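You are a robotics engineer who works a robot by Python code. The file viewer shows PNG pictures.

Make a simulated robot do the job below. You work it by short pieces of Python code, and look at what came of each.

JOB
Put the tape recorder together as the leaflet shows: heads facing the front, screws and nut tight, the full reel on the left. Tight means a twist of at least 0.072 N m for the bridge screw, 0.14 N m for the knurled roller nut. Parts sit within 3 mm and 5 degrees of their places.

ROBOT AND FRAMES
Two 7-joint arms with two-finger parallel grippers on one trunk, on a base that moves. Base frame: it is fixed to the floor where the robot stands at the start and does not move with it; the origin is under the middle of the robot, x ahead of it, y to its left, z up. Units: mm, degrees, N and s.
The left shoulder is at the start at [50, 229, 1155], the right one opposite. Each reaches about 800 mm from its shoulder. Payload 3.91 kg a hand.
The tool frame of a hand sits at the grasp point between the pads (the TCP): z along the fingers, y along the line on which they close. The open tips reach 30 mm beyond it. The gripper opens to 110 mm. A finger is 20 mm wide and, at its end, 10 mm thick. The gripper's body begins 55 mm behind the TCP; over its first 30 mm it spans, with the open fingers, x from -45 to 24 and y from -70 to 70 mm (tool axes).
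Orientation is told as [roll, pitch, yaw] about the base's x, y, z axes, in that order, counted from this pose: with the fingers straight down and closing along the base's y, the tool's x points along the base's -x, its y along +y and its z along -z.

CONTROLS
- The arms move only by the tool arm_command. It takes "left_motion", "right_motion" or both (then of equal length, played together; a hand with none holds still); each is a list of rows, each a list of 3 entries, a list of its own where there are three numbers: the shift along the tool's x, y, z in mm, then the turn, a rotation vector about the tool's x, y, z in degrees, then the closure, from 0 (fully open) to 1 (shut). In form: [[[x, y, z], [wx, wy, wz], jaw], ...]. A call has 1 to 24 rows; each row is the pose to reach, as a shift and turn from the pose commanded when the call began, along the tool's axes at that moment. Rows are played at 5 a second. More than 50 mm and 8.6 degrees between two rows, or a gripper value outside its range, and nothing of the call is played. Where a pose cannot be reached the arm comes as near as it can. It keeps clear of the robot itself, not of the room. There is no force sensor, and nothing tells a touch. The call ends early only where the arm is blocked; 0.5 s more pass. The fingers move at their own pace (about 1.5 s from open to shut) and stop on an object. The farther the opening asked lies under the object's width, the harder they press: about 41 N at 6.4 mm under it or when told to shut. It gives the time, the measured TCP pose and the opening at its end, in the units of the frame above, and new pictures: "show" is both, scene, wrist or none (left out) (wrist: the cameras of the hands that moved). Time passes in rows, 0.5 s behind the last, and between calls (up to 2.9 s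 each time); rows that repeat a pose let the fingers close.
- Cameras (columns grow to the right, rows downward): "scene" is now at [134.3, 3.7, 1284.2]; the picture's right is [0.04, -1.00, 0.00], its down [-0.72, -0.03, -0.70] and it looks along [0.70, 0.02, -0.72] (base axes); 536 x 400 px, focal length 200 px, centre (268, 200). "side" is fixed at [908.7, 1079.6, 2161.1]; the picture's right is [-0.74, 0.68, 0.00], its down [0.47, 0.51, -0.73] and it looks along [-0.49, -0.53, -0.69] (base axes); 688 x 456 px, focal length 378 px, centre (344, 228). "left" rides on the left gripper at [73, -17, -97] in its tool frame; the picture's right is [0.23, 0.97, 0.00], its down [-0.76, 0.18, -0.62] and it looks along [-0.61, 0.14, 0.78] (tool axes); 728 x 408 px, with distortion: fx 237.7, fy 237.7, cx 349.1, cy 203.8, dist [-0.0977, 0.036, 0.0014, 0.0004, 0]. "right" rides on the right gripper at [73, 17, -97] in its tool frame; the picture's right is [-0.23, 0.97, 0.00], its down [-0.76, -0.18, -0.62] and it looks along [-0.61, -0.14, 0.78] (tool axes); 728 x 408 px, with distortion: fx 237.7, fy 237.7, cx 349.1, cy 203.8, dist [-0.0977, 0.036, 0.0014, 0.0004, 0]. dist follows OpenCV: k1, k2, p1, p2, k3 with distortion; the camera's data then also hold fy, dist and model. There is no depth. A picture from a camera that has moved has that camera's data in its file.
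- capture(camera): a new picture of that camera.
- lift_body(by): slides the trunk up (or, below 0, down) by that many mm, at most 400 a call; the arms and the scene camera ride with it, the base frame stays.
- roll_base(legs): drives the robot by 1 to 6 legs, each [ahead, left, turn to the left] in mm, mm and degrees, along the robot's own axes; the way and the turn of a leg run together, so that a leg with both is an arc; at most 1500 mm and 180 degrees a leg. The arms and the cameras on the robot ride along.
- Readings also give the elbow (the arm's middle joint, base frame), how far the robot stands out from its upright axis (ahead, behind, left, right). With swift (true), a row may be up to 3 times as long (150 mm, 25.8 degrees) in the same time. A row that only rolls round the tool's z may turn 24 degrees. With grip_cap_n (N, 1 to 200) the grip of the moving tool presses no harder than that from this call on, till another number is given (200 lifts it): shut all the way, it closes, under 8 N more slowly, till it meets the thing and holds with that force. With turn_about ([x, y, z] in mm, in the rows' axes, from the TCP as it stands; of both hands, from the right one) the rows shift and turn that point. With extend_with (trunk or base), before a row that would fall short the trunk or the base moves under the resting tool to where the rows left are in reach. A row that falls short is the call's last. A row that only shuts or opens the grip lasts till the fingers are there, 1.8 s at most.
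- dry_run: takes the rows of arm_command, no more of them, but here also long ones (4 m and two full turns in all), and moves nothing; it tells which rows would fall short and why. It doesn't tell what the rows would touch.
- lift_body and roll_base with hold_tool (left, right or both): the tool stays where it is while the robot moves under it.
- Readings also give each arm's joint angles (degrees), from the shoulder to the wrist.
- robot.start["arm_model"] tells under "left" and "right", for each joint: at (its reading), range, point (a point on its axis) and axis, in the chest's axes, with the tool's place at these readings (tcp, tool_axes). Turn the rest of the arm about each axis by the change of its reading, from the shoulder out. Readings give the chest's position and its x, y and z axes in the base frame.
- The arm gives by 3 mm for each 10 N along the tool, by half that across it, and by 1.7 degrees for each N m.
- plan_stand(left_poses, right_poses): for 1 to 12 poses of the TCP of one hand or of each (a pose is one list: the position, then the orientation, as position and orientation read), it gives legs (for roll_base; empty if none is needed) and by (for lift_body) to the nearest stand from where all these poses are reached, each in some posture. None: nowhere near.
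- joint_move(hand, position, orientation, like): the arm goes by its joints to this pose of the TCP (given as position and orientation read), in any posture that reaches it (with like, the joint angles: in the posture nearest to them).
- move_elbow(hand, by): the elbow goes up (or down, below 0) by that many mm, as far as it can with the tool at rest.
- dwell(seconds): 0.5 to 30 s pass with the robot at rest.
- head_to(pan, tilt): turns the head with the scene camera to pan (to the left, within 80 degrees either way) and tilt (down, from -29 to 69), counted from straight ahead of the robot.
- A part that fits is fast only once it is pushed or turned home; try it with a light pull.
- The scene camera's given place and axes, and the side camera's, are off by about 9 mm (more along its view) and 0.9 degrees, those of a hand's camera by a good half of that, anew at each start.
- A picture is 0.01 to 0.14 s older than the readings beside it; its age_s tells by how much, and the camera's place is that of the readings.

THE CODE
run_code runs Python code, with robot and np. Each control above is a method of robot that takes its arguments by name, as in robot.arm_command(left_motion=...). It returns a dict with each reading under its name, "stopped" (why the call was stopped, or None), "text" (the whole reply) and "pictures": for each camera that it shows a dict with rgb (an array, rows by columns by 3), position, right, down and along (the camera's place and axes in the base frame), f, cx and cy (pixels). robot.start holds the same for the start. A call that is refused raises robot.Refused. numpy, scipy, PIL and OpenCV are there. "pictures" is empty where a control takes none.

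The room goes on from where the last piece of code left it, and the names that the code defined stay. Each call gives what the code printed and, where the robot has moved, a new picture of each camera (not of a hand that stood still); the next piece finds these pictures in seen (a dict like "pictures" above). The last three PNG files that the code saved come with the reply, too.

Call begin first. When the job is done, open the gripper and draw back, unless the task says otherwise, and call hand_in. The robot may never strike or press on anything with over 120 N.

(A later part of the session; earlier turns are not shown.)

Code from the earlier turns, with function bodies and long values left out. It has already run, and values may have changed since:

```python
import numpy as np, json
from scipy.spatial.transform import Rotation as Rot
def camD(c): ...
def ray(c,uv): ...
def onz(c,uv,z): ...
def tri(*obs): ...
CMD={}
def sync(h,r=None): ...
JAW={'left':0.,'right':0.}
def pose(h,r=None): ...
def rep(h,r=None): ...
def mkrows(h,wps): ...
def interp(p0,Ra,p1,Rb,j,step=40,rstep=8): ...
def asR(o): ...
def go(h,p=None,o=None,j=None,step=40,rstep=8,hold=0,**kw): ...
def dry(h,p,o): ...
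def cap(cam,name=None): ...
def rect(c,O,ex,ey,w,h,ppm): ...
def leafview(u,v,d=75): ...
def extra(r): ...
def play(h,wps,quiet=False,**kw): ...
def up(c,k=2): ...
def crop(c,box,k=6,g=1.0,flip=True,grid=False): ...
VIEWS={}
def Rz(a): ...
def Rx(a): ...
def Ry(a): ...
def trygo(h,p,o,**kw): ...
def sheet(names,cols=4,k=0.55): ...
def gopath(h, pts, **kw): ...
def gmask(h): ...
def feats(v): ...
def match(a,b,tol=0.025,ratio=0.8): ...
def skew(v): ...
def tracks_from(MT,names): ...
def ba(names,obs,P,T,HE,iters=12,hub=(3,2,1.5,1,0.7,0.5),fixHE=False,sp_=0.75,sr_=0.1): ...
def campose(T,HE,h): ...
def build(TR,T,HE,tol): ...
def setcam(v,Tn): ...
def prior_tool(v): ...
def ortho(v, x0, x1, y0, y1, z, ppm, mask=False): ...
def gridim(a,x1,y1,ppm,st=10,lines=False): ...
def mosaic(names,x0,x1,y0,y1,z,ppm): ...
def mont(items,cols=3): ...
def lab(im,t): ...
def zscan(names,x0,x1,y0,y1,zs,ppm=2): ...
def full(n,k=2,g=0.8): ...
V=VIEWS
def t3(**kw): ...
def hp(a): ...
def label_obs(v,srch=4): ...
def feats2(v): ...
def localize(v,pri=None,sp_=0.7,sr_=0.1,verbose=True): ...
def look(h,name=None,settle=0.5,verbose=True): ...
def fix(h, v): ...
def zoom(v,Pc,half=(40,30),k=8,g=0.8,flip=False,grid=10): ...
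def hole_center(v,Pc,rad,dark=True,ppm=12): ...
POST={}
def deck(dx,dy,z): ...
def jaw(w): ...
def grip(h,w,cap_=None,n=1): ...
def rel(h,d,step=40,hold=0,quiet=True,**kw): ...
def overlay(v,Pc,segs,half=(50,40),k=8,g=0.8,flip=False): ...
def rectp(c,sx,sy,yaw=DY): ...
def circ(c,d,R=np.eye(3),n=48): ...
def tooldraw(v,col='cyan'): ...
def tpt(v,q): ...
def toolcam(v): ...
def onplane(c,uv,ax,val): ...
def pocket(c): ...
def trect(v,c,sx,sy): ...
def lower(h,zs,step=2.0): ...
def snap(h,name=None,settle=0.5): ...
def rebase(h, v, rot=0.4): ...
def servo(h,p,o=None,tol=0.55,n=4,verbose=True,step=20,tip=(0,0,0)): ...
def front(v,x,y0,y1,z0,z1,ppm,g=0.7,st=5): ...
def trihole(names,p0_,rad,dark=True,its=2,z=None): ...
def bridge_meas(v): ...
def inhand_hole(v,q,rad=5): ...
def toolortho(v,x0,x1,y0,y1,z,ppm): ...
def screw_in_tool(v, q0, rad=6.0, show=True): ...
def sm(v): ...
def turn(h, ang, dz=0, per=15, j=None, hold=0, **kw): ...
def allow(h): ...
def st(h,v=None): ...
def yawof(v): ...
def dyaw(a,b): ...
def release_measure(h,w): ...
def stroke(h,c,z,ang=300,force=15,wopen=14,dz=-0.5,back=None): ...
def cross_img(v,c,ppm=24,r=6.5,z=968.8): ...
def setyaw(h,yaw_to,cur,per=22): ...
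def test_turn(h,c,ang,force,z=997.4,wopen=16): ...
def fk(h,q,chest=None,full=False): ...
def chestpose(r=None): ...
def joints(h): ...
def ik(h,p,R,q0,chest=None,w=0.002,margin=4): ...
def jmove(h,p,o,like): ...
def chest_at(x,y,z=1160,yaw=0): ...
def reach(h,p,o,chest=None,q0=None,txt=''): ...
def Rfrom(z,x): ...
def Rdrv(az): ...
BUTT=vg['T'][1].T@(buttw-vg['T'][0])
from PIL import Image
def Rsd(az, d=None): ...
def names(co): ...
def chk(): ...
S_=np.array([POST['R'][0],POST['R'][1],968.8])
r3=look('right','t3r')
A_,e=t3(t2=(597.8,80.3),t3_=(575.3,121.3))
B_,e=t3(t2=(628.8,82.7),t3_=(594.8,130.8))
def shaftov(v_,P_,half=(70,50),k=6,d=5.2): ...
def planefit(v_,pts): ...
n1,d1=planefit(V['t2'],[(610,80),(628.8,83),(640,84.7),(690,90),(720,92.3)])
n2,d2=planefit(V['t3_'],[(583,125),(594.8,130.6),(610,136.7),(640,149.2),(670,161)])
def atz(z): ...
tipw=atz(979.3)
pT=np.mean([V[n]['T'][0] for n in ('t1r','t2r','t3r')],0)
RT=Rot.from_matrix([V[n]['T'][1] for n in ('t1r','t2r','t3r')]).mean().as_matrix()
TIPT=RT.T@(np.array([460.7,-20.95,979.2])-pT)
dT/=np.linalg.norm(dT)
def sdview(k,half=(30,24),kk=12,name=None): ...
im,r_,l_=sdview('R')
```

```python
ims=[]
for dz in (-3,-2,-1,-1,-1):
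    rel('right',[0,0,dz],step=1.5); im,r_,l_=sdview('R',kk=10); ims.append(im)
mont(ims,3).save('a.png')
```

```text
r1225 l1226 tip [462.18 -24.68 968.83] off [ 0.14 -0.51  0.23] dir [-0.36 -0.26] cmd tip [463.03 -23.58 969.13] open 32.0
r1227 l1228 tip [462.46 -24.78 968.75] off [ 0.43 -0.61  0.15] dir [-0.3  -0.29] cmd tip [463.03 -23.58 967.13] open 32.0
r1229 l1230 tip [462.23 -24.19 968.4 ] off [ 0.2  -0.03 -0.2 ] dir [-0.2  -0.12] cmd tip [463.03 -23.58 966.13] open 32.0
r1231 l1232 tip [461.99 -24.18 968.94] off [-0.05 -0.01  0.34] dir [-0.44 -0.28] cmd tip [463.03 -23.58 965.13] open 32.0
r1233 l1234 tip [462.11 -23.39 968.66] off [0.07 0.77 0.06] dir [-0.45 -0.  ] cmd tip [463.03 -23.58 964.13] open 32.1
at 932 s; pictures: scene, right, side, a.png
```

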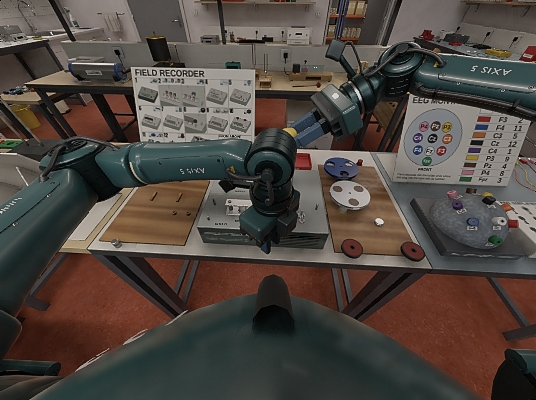

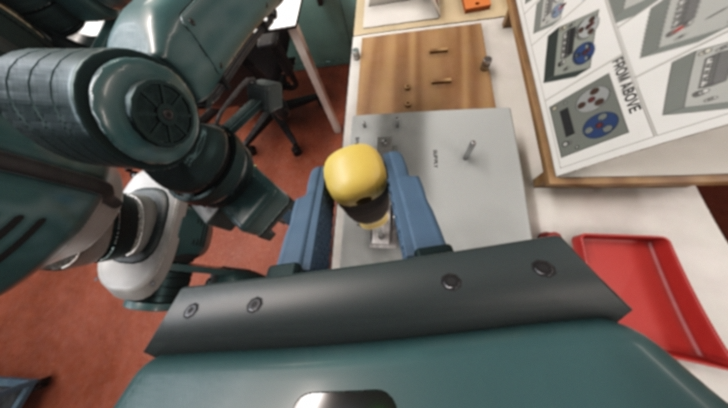

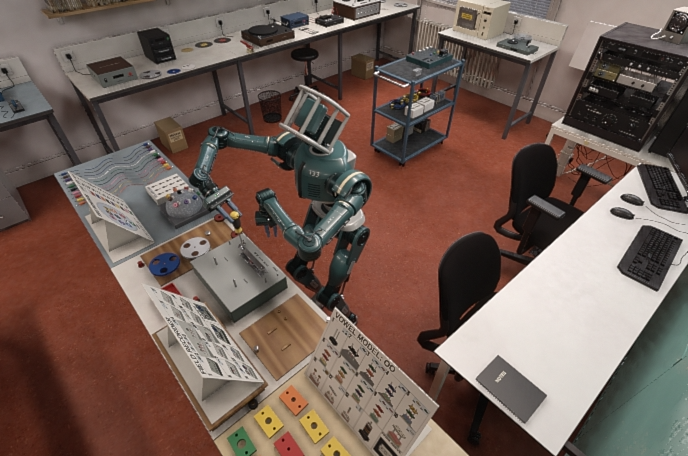

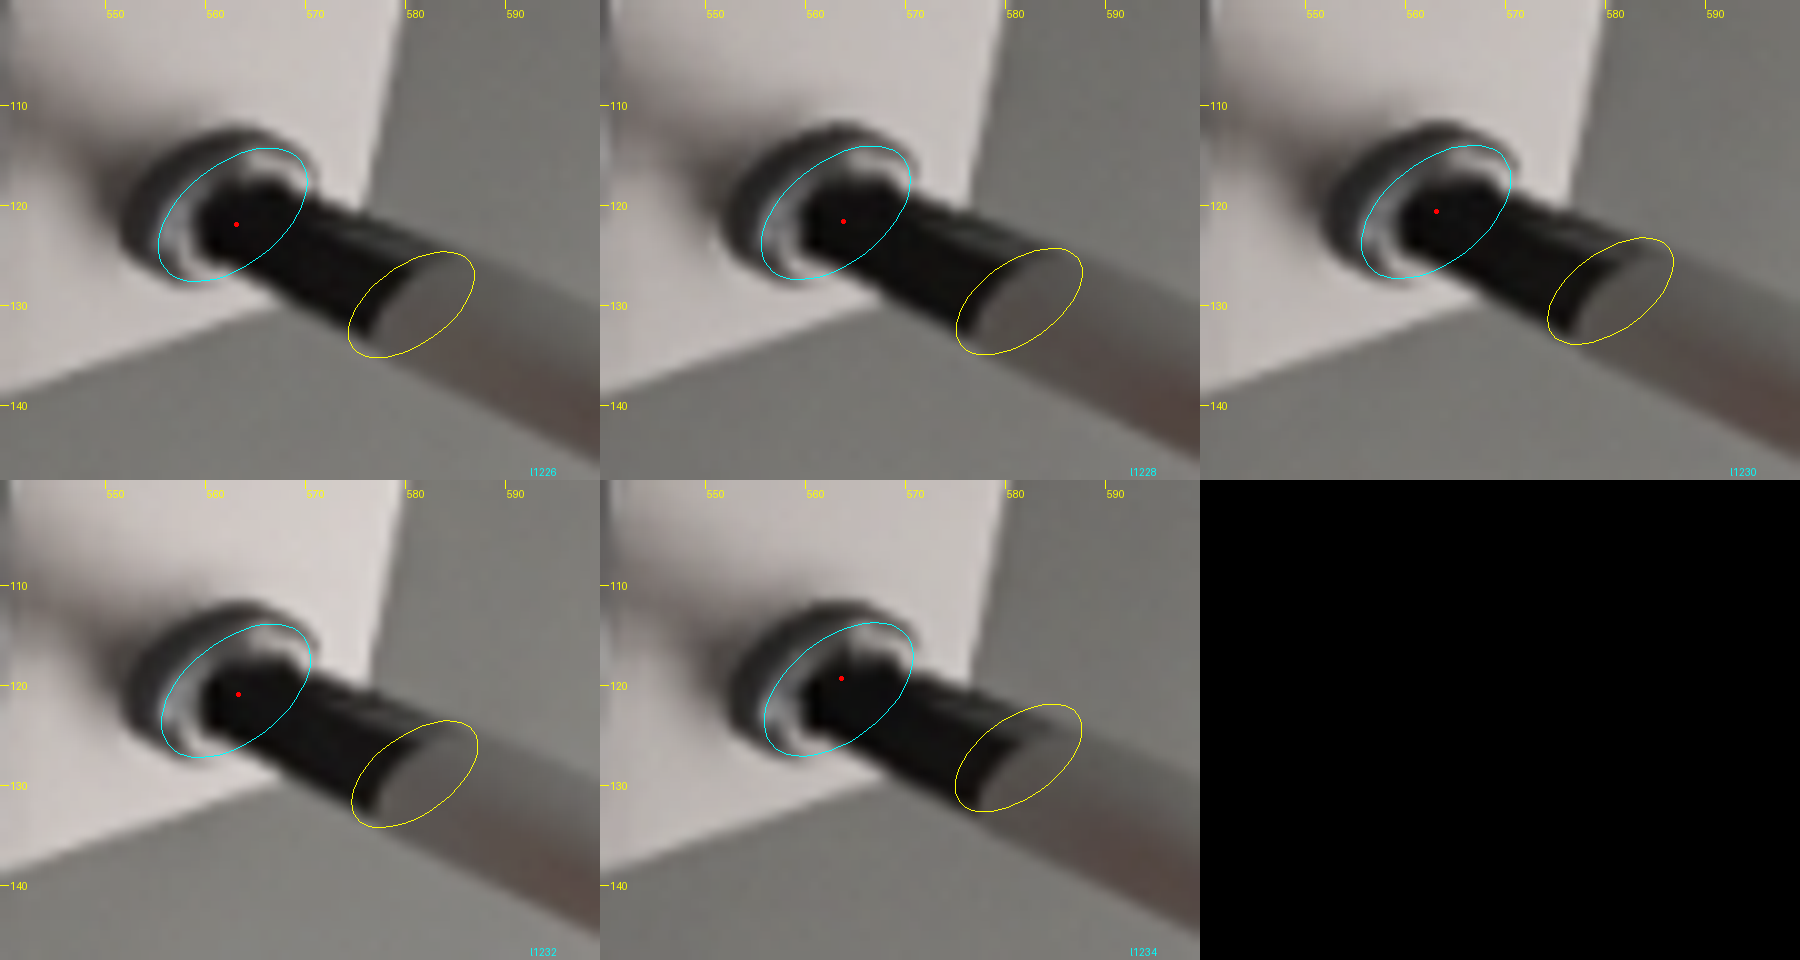

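```python
def sdtwist(ang,dz=0,per=4):
    p,R=CMD['right']; t_=p+R@TIPT; n=max(1,int(np.ceil(abs(ang)/per))); w=[]
    for k in range(1,n+1):
        Rk=Rz(ang*k/n)@R; w.append((t_+[0,0,dz*k/n]-Rk@TIPT,Rk,JAW['right']))
    play('right',w,quiet=True)
def azof(r_): 
    z_=r_['T'][1][:,2]; return np.degrees(np.arctan2(z_[1],z_[0]))
rel('right',[0,0,2],step=1.5)
ims=[]
for a_ in (0,-7,-7,-7,-7,-7):
    if a_: sdtwist(a_)
    im,r_,l_=sdview('R',kk=10); ims.append(im); print('   az',azof(r_),'cmd',azof({'T':CMD['right']}))
mont(ims,3).save('a.png')
```

```text
r1235 l1236 tip [461.96 -23.61 969.07] off [-0.08  0.55  0.47] dir [-0.36  0.02] cmd tip [463.03 -23.58 966.13] open 32.1
   az 100.22635141766 cmd 100.0
r1237 l1238 tip [462.28 -22.79 968.88] off [0.24 1.38 0.28] dir [-0.3   0.31] cmd tip [463.03 -23.58 966.13] open 32.1
   az 93.39117247274244 cmd 93.0
r1239 l1240 tip [462.64 -22.55 969.  ] off [0.6  1.62 0.4 ] dir [-0.23  0.27] cmd tip [463.03 -23.58 966.13] open 32.1
   az 86.40184172187362 cmd 86.0
r1241 l1242 tip [463.43 -21.89 967.89] off [ 1.4   2.27 -0.71] dir [-0.02  0.28] cmd tip [463.03 -23.58 966.13] open 32.1
   az 79.27362204188114 cmd 79.0
r1243 l1244 tip [463.57 -22.24 967.95] off [ 1.53  1.92 -0.65] dir [0.17 0.22] cmd tip [463.03 -23.58 966.13] open 32.1
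   az 72.15251210460987 cmd 72.0
r1245 l1246 tip [463.88 -22.26 968.24] off [ 1.84  1.91 -0.36] dir [0.17 0.24] cmd tip [463.03 -23.58 966.13] open 32.0
   az 64.91825513942649 cmd 65.0
at 943 s; pictures: scene, right, side, a.png
```

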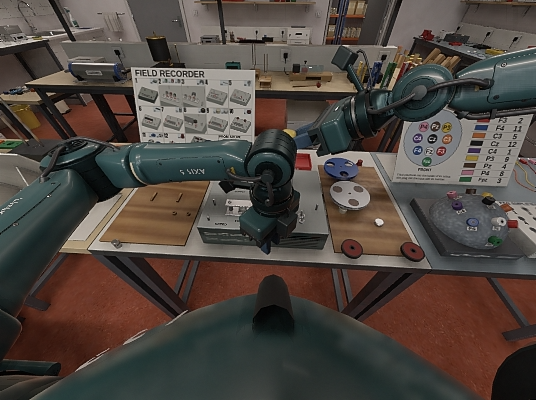

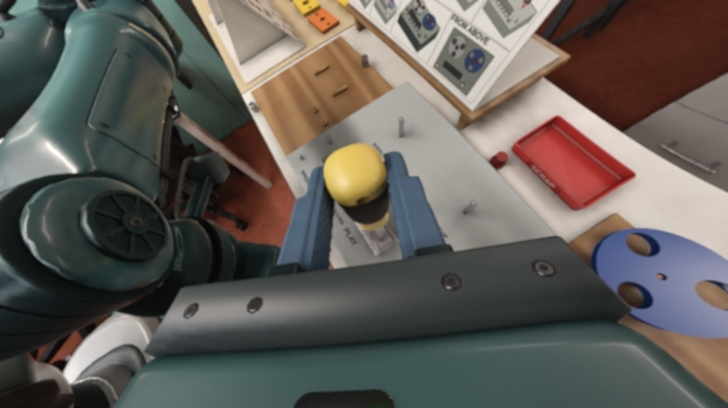

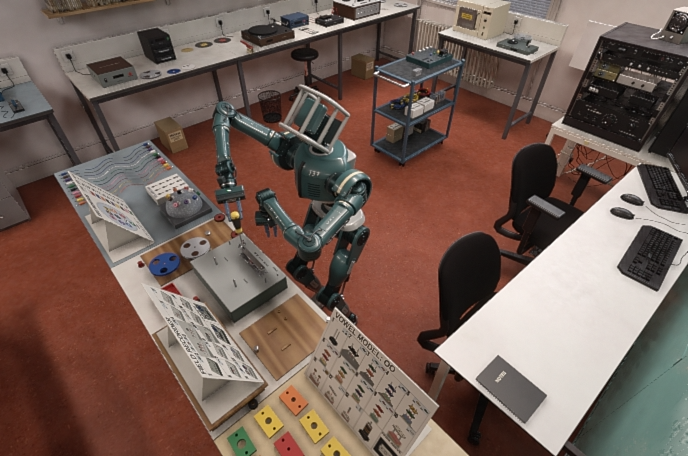

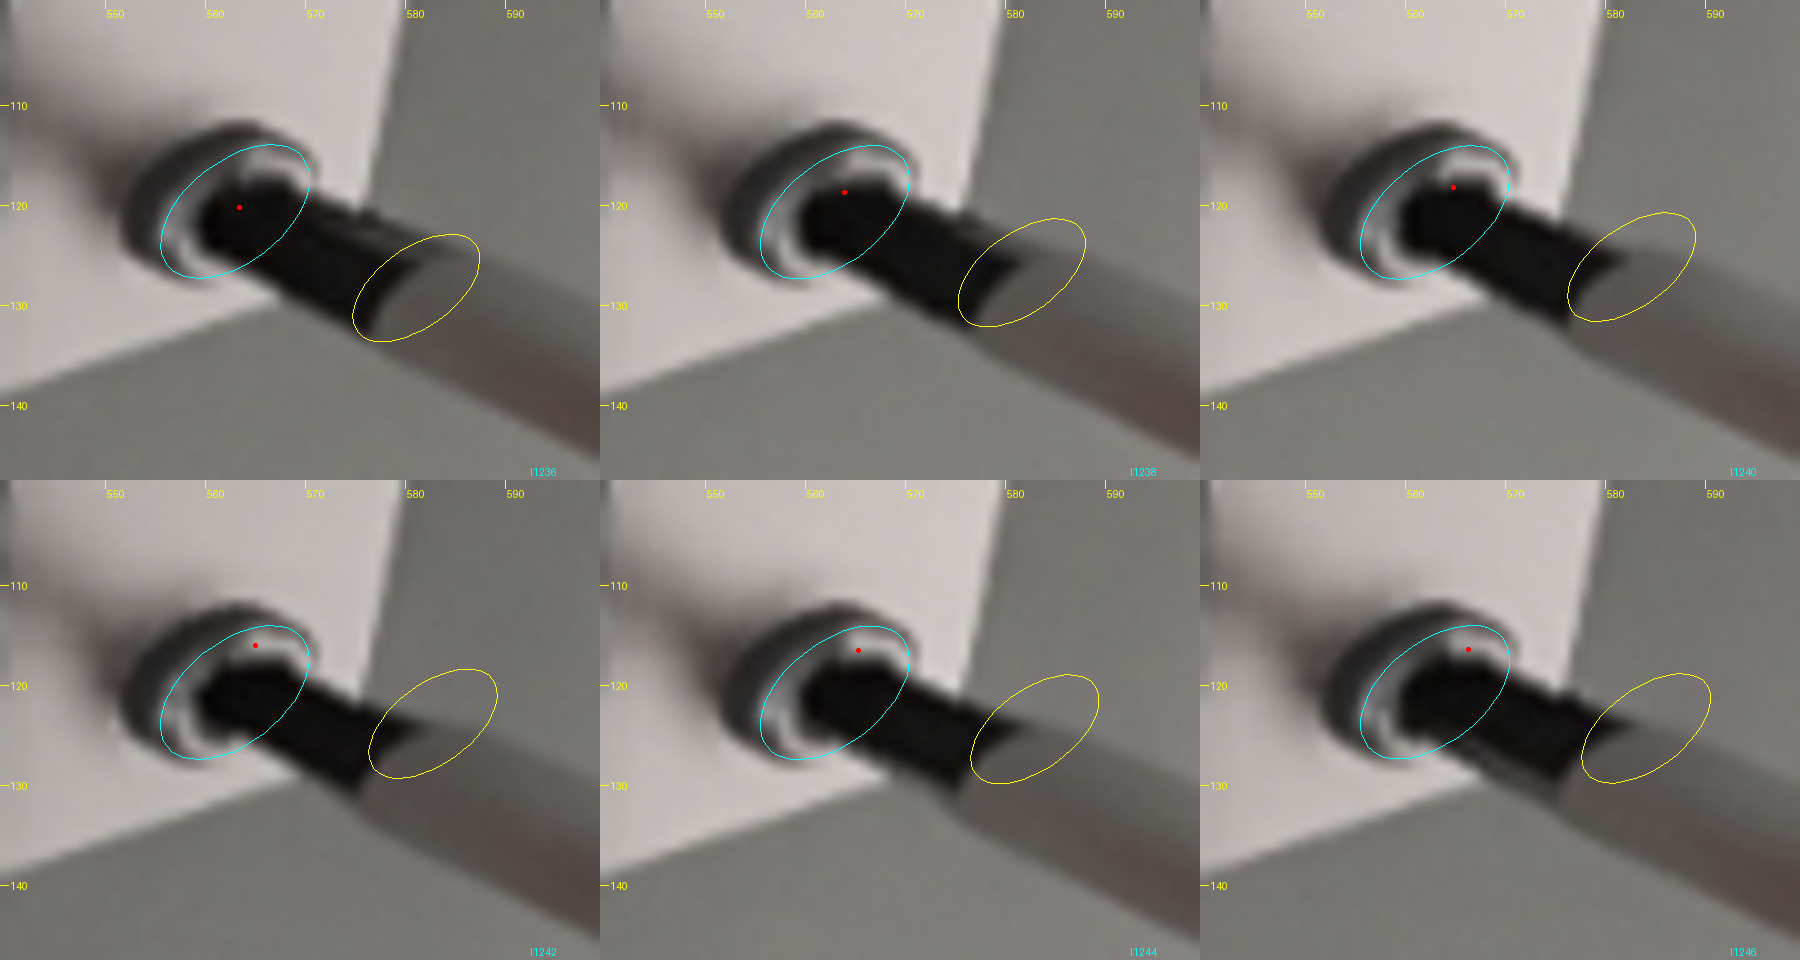

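```python
rel('right',[0,0,4],step=2); rel('right',[0,0,30],step=15); sdtwist(25,per=7)
im,r_,l_=sdview('R',kk=10); 
go('left',[345,70,1010],[0,0,205],quiet=True); go('left',[389,95,1005],[0,0,175],quiet=True); l2=look('left','t4')
cR=POST['R'][:2]
ims=[cross_img(V[n],cR,z=968.6) for n in ('t2','t3_')]+[cross_img(l2,cR,z=968.6),cross_img(l_,cR,z=968.6)]
mont([ims[0],ims[2],ims[1],ims[3]],4).save('a.png')
```

```text
r1247 l1248 tip [ 462.73  -23.02 1000.11] off [ 0.69  1.15 31.51] dir [-0.2  0.1] cmd tip [ 463.03  -23.58 1000.13] open 32.0
t4: 80 feats (74 ok), 5 labels [0.1 0.  0.  0.1 0.1]; tcp [ 389.09   94.38 1006.11] o [  0.14  -0.01 174.94] d=[-0.3  -0.21  0.66 -0.04  0.04  0.02] sd=[0.1  0.1  0.15] vs cmd [ 0.09 -0.62  1.11]
at 950 s; pictures: scene, right, left, side, a.png
```

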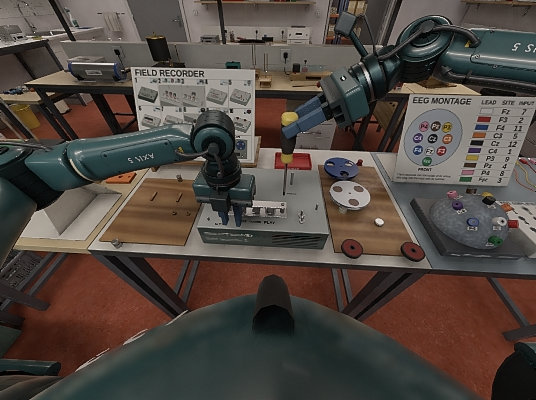

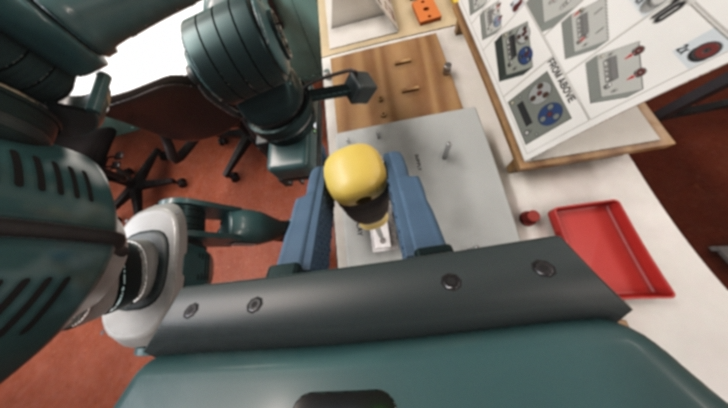

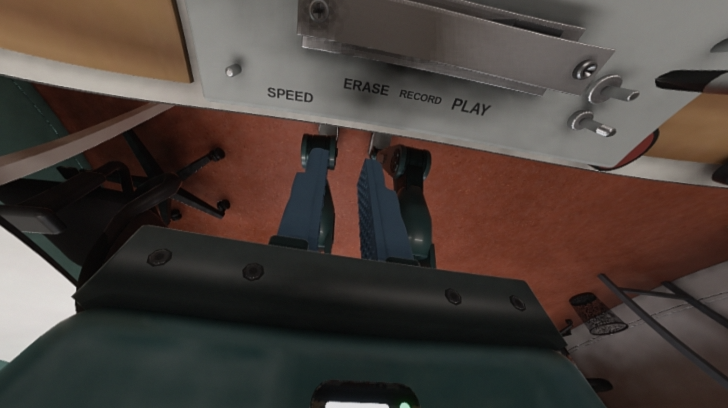

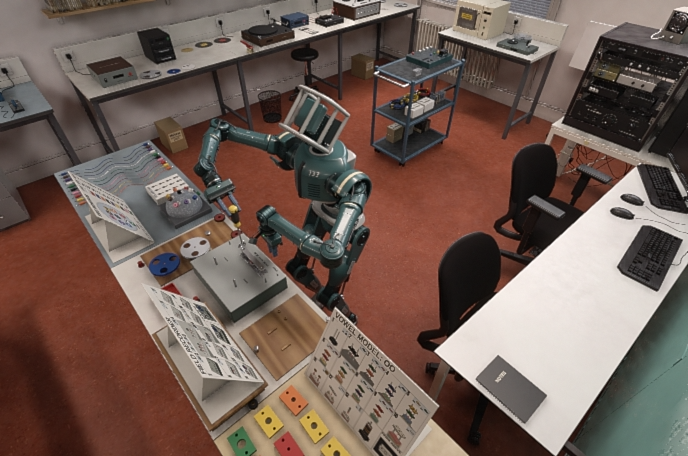

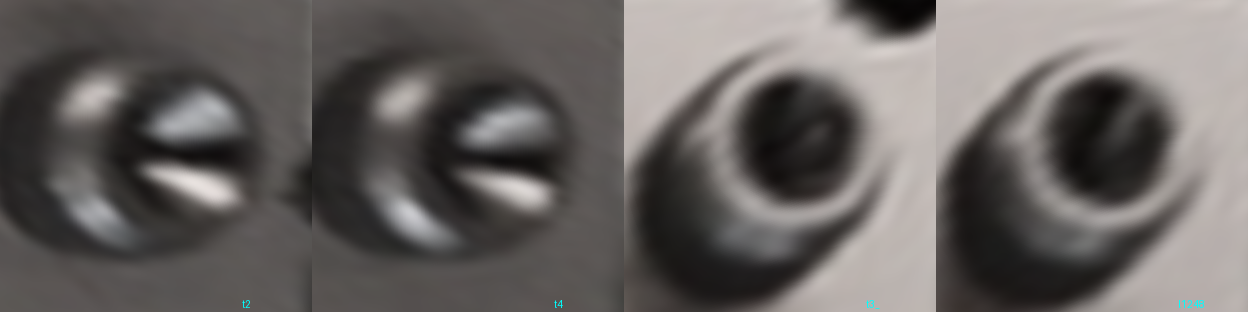

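View /workdir/runs/start0/a.png

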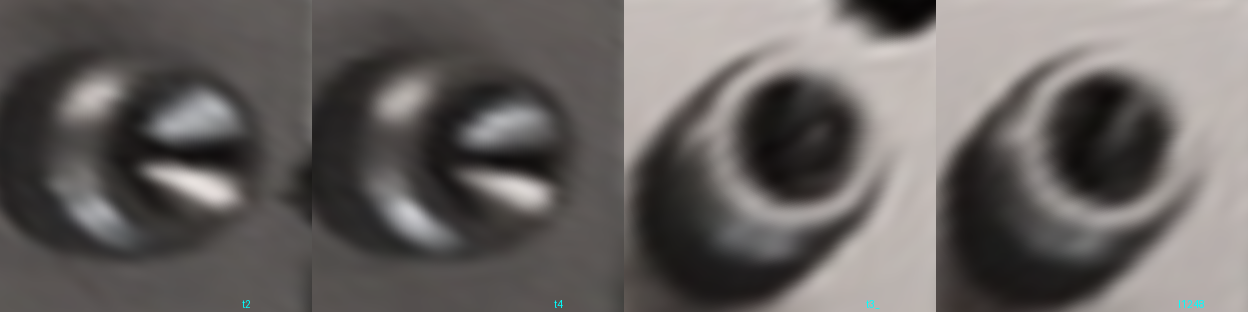

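```python
def nearviews(P_,dmax=170,angmax=35):
    out=[]
    for n,v_ in VIEWS.items():
        if 'T' not in v_: continue
        d=np.array(v_['position'])-P_; a_=np.degrees(np.arccos(d[2]/np.linalg.norm(d)))
        if np.linalg.norm(d)<dmax and a_<angmax and v_.get('open',0)>12: out.append(n)
    return out
nr=nearviews(np.r_[POST['R'][:2],968.8]); nl=nearviews(np.r_[POST['L'][:2],968.8]); print(nr[-12:],nl[-12:])
ims=[cross_img(V[n],POST['R'][:2],ppm=20) for n in nr[-6:]]+[cross_img(V[n],POST['L'][:2],ppm=20) for n in nl[-6:]]
mont(ims,6).save('a.png')
crop(l2,(640,50,728,110),12,0.5,False,10).save('b.png')
```

```text
['l1189', 'l1194', 'l1195', 'l1196', 'l1197', 'l1199', 'l1200', 'l1201', 'l1202', 'l1203', 'l1205', 'l1206'] ['l1155', 'l1156', 'l1173', 'l1207', 'l1208', 'l1210', 'l1211', 'l1212', 'l1214', 'l1215', 't2', 't4']
at 950 s; pictures: a.png, b.png
```

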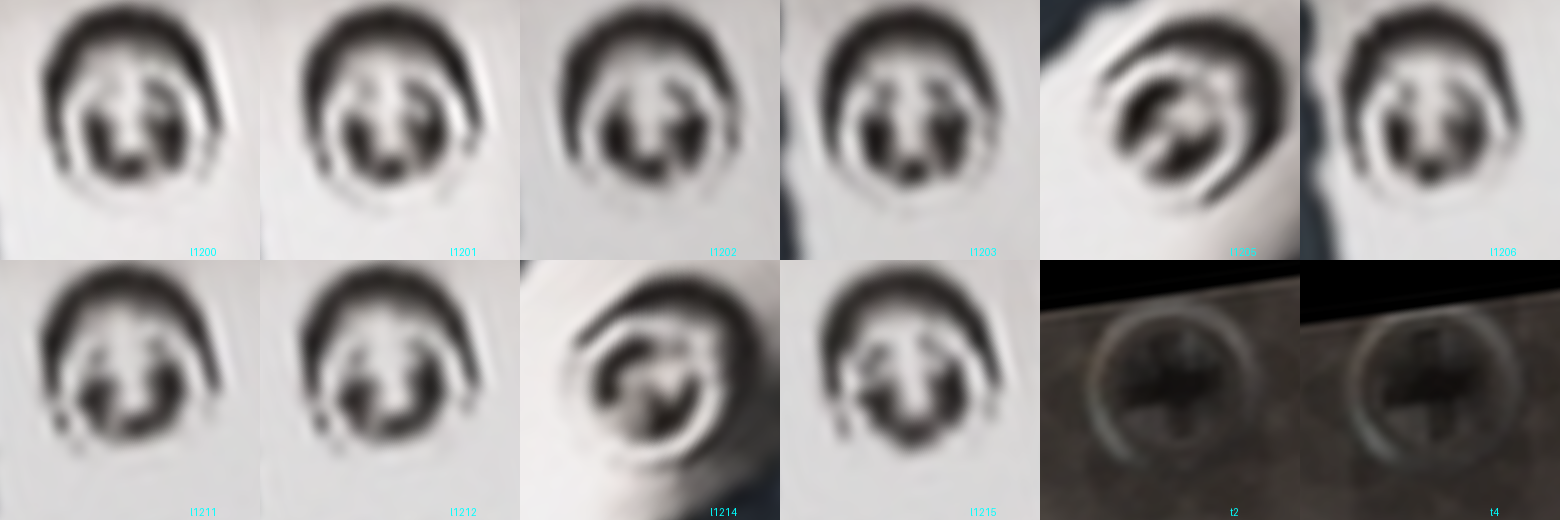

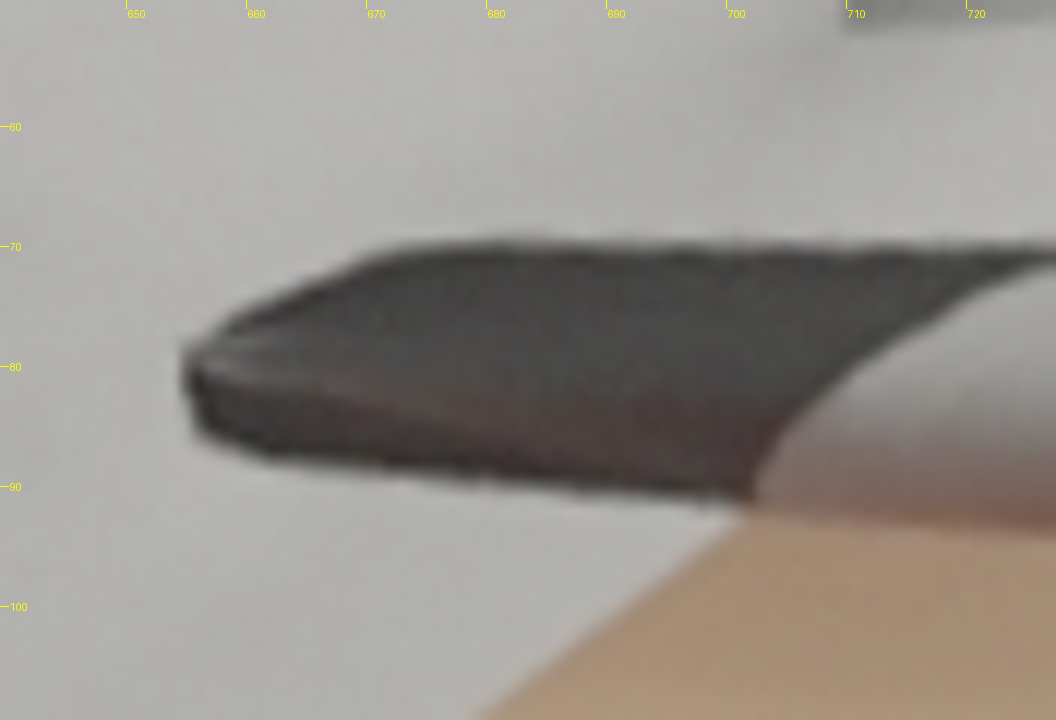

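```python
def topview(k,name=None):
    go('left',[POST[k][0]-62,POST[k][1]-20,1005],[0,0,179],quiet=True); return look('left',name,verbose=False)
def crossim(v_,k,ppm=28,g=0.6):
    a=rect(v_,[POST[k][0]+5.5,POST[k][1]+5.5,968.0],[0,-1,0],[-1,0,0],11,11,ppm).astype(float)
    a=a-a.min(); a=(a/max(np.percentile(a,99),1)).clip(0,1)**g*255
    return lab(Image.fromarray(a.astype(np.uint8)),v_['name'])
L0=topview('L','cL0')
rel('right',[0,-130,10])
R0v=topview('R','cR0')
mont([crossim(L0,'L'),crossim(R0v,'R'),crossim(V['t4'],'L')],3).save('a.png')
```

```text
at 954 s; pictures: scene, right, left, side, a.png
```

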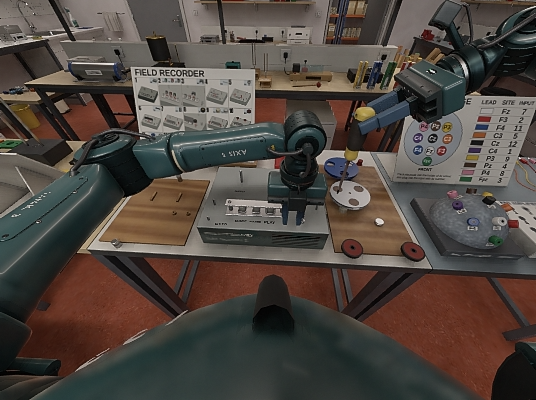

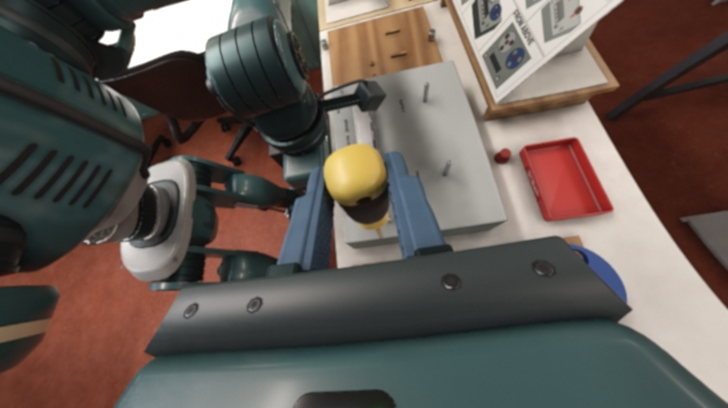

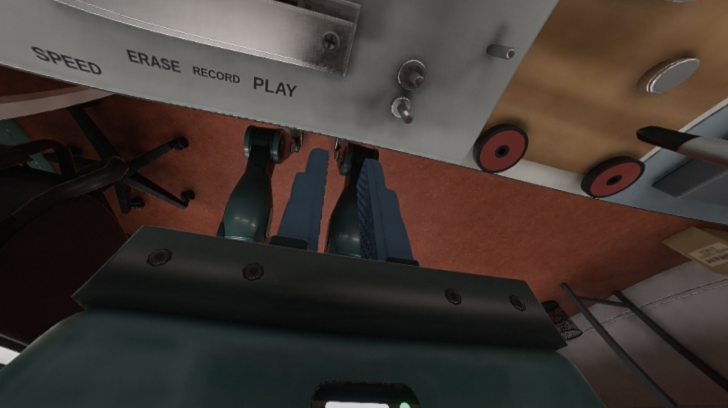

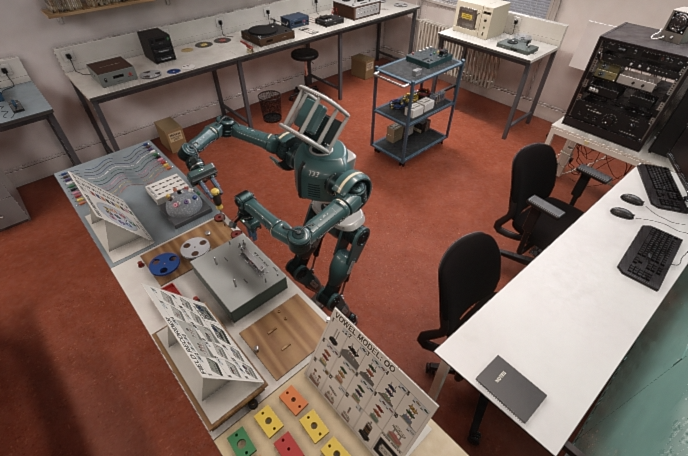

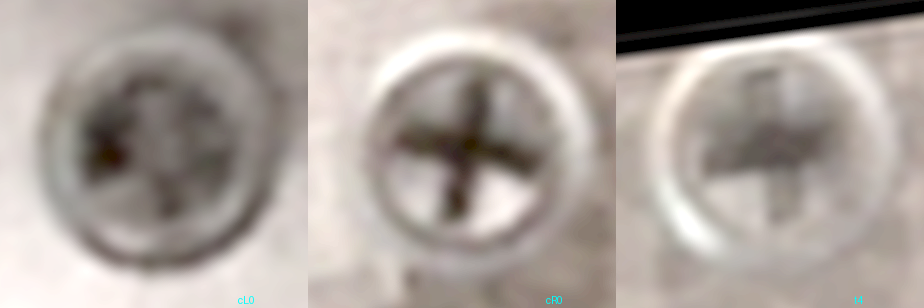

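```python
r_=V['r1247']; t_=tpt(r_,TIPT); d_=r_['T'][1]@dT
segs=[([t_],'red'),([t_+2*d_],'lime'),(circ(t_-d_*13.5,6),'yellow')]
mont([overlay(V[n],t_+[0,0,6],segs,half=(45,30),k=8,g=0.6) for n in ('l1248','t4')]+[crop(V[n],(340,195,410,255),8,0.7,False,10) for n in ('t2r','r1247')],2).save('a.png')
```

```text
at 954 s; pictures: a.png
```

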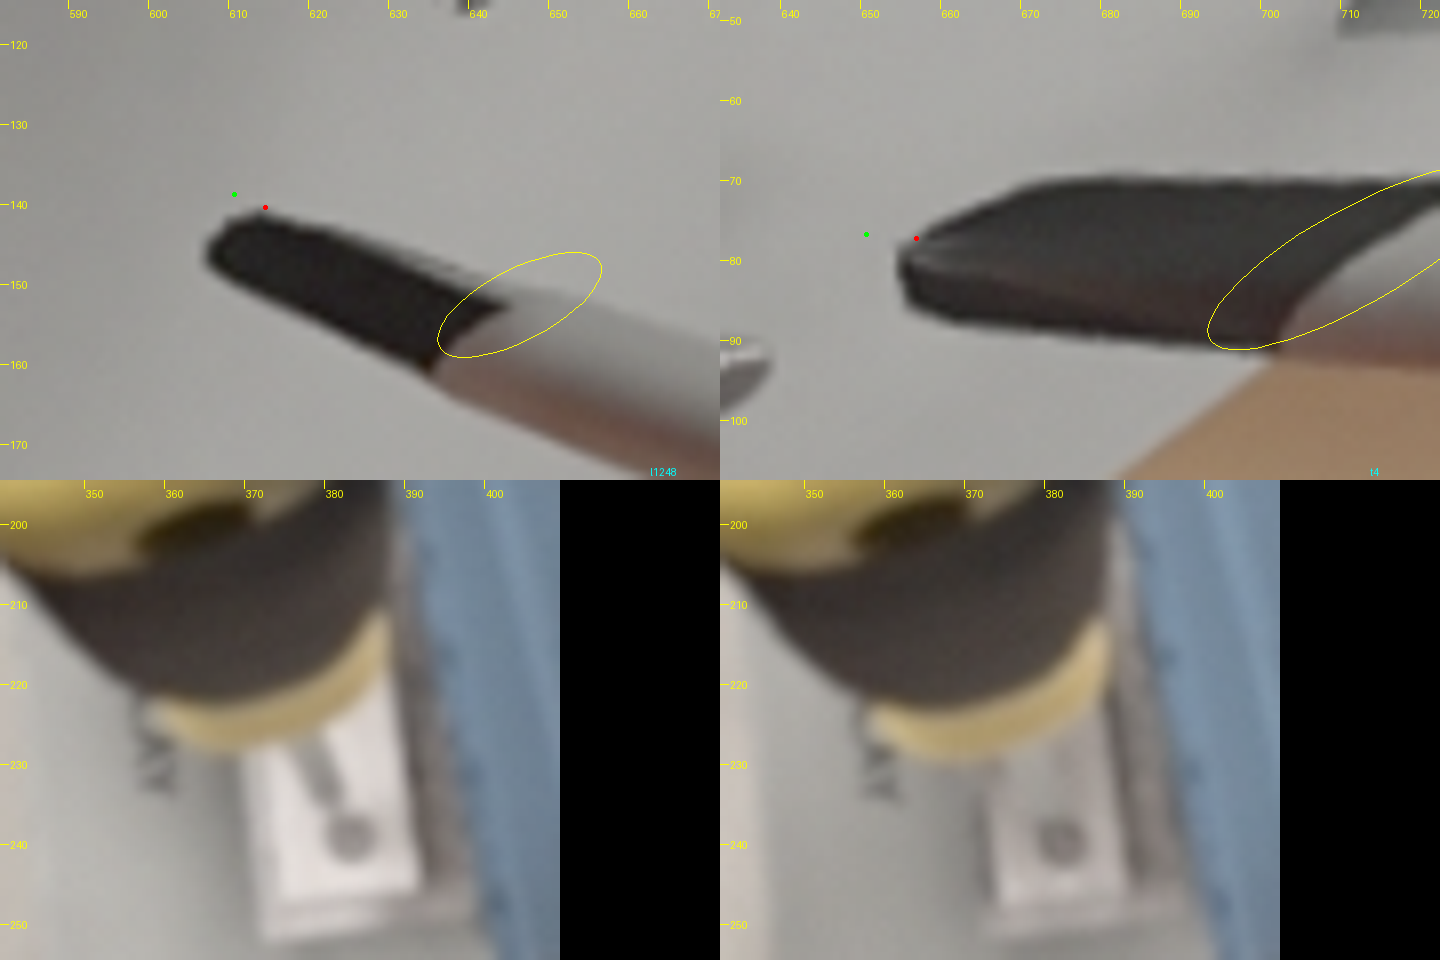

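```python
def tipfix(r_,dw):
    global TIPT,dT
    top=TIPT-dT*190; TIPT=TIPT+r_['T'][1].T@np.array(dw,float); dT=(TIPT-top)/np.linalg.norm(TIPT-top)
tipfix(V['r1247'],[-0.4,-2.5,0])
go('left',[389,95,1005],[0,0,175],quiet=True)
go('right',np.array([POST['R'][0],POST['R'][1],1000])-Rsd(80)@TIPT,Rsd(80),quiet=True)
v=servo('right',[POST['R'][0],POST['R'][1],971.5],Rsd(80),tol=0.6,n=4,tip=TIPT,step=10)
im,r_,l_=sdview('R',kk=10); ims=[im]
rel('right',[0,0,-3],step=1.5); im,r_,l_=sdview('R',kk=10); ims.append(im)
mont(ims,3).save('a.png')
```

```text
r1249 err [-1.12 -0.2   0.18] rerr [-0.12  0.25 -0.04] sd [0.46 0.4  0.43] open 32.0
 r1250 err [ 0.49  0.41 -0.06] rerr [-0.1   0.29 -0.01] sd [0.45 0.4  0.42] open 32.0
r1251 l1252 tip [462.33 -24.05 971.69] off [0.3  0.11 3.09] dir [-0.26 -0.12] cmd tip [463.47 -23.42 971.49] open 32.0
r1253 l1254 tip [462.26 -24.01 969.05] off [0.23 0.15 0.45] dir [-0.35 -0.24] cmd tip [463.47 -23.42 968.49] open 32.0
at 962 s; pictures: scene, right, left, side, a.png
```

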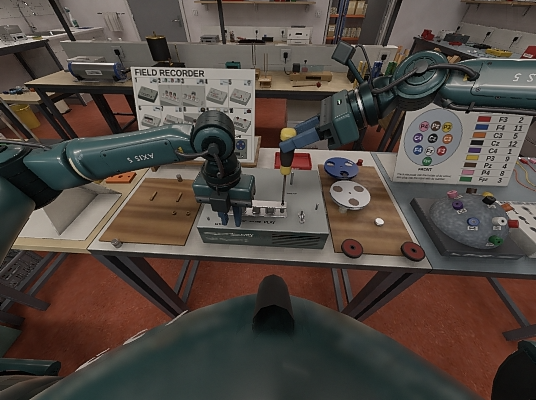

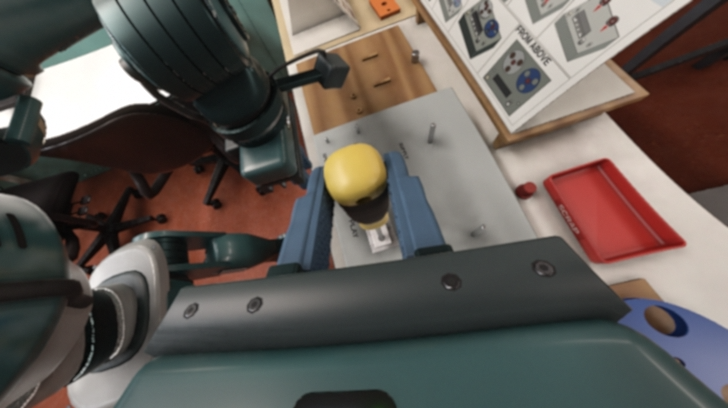

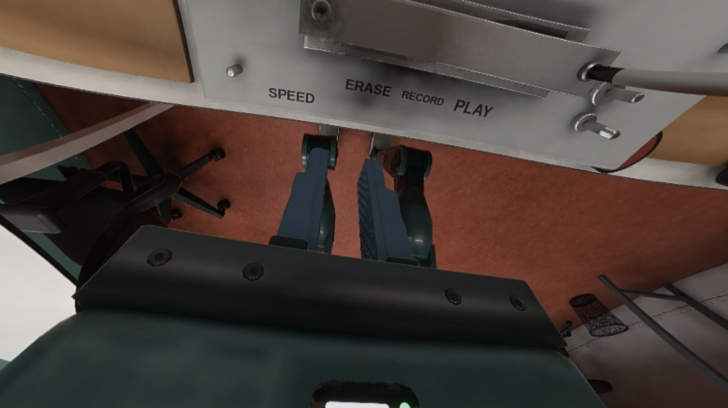

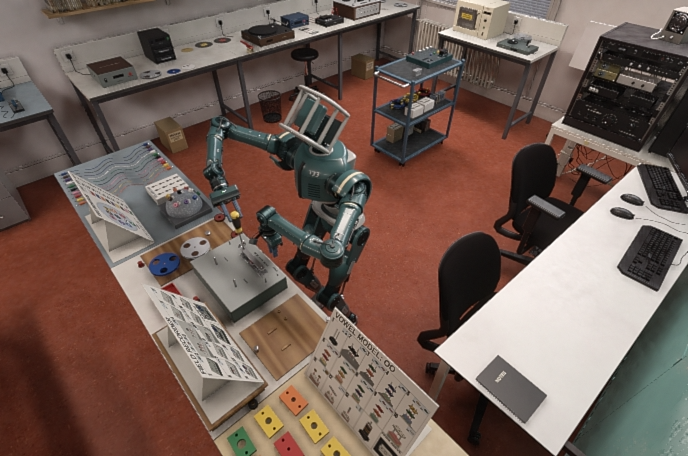

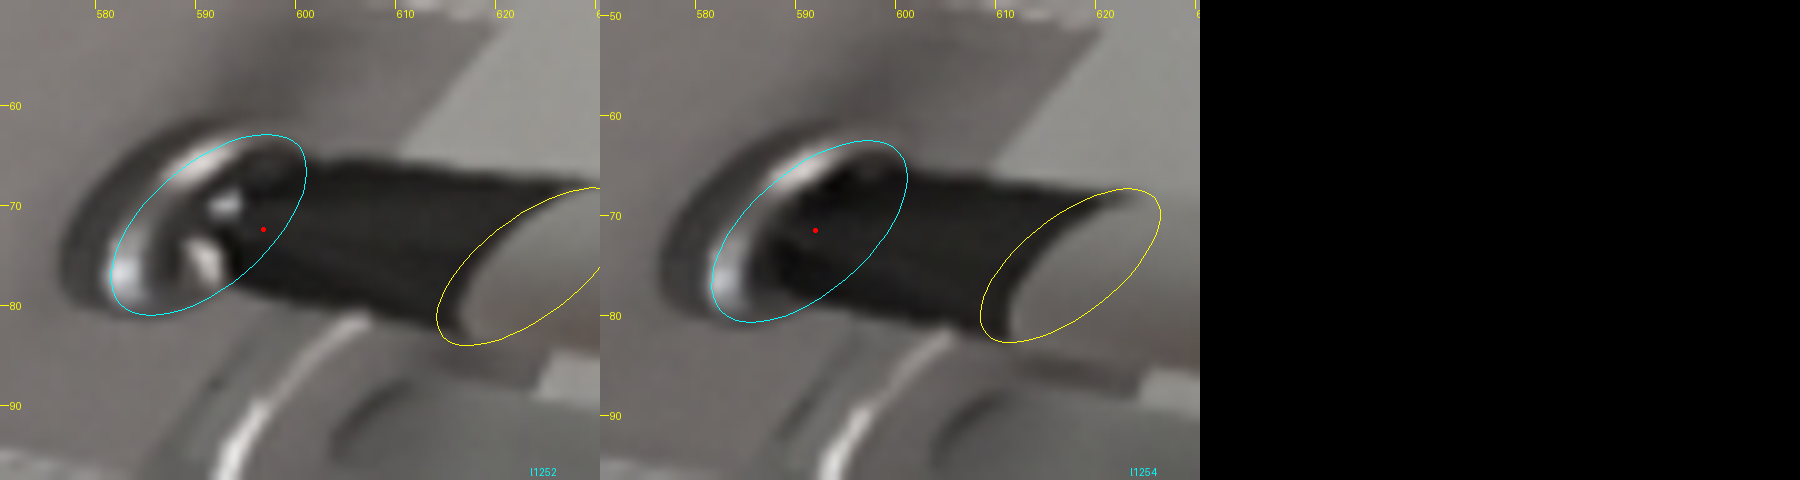

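```python
rel('right',[0,0,-3],step=1.5); ims=[]
for a_ in (0,-6,-6,-6,-6,-6):
    if a_: sdtwist(a_,per=3)
    im,r_,l_=sdview('R',kk=10); ims.append(im); print('   az %.2f cmd %.2f'%(azof(r_),azof({'T':CMD['right']})),joints('right'))
mont(ims,3).save('a.png')
rel('right',[0,0,5],step=2); rel('right',[0,0,35],step=15); sdtwist(35,per=7); rel('right',[0,-130,0])
R1v=topview('R','cR1')
mont([crossim(R0v,'R'),crossim(R1v,'R')],2).save('b.png')
```

```text
r1255 l1256 tip [461.84 -24.42 968.86] off [-0.19 -0.25  0.26] dir [-0.33 -0.02] cmd tip [463.47 -23.42 965.49] open 32.0
   az 80.12 cmd 80.00 [ 117.9   46.2 -111.9  108.1  -34.9   33.3  -45. ]
r1257 l1258 tip [463.29 -22.82 968.13] off [ 1.25  1.35 -0.47] dir [0.02 0.04] cmd tip [463.47 -23.42 965.49] open 32.0
   az 74.16 cmd 74.00 [ 123.4   45.8 -117.7  112.5  -39.1   25.6  -36.5]
r1259 l1260 tip [463.72 -22.61 968.36] off [ 1.68  1.55 -0.24] dir [0.03 0.14] cmd tip [463.47 -23.42 965.49] open 32.0
   az 68.39 cmd 68.00 [ 130.4   43.8 -125.2  116.1  -42.6   17.8  -27.2]
r1261 l1262 tip [464.21 -22.04 968.11] off [ 2.17  2.12 -0.49] dir [0.23 0.32] cmd tip [463.47 -23.42 965.49] open 32.0
   az 62.25 cmd 62.00 [ 139.5   38.8 -135.1  119.8  -44.1    8.3  -17.9]
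r1263 l1264 tip [464.37 -22.45 968.38] off [ 2.34  1.72 -0.22] dir [0.31 0.43] cmd tip [463.47 -23.42 965.49] open 32.0
   az 56.32 cmd 56.00 [ 147.9   31.3 -144.2  123.1  -41.3   -1.3  -11.3]
r1265 l1266 tip [464.59 -22.82 967.88] off [ 2.56  1.34 -0.72] dir [0.33 0.28] cmd tip [463.47 -23.42 965.49] open 32.0
   az 50.28 cmd 50.00 [ 151.    27.3 -145.8  125.7    1.3   -7.4  -46.6]
at 979 s; pictures: scene, right, left, side, a.png, b.png
```

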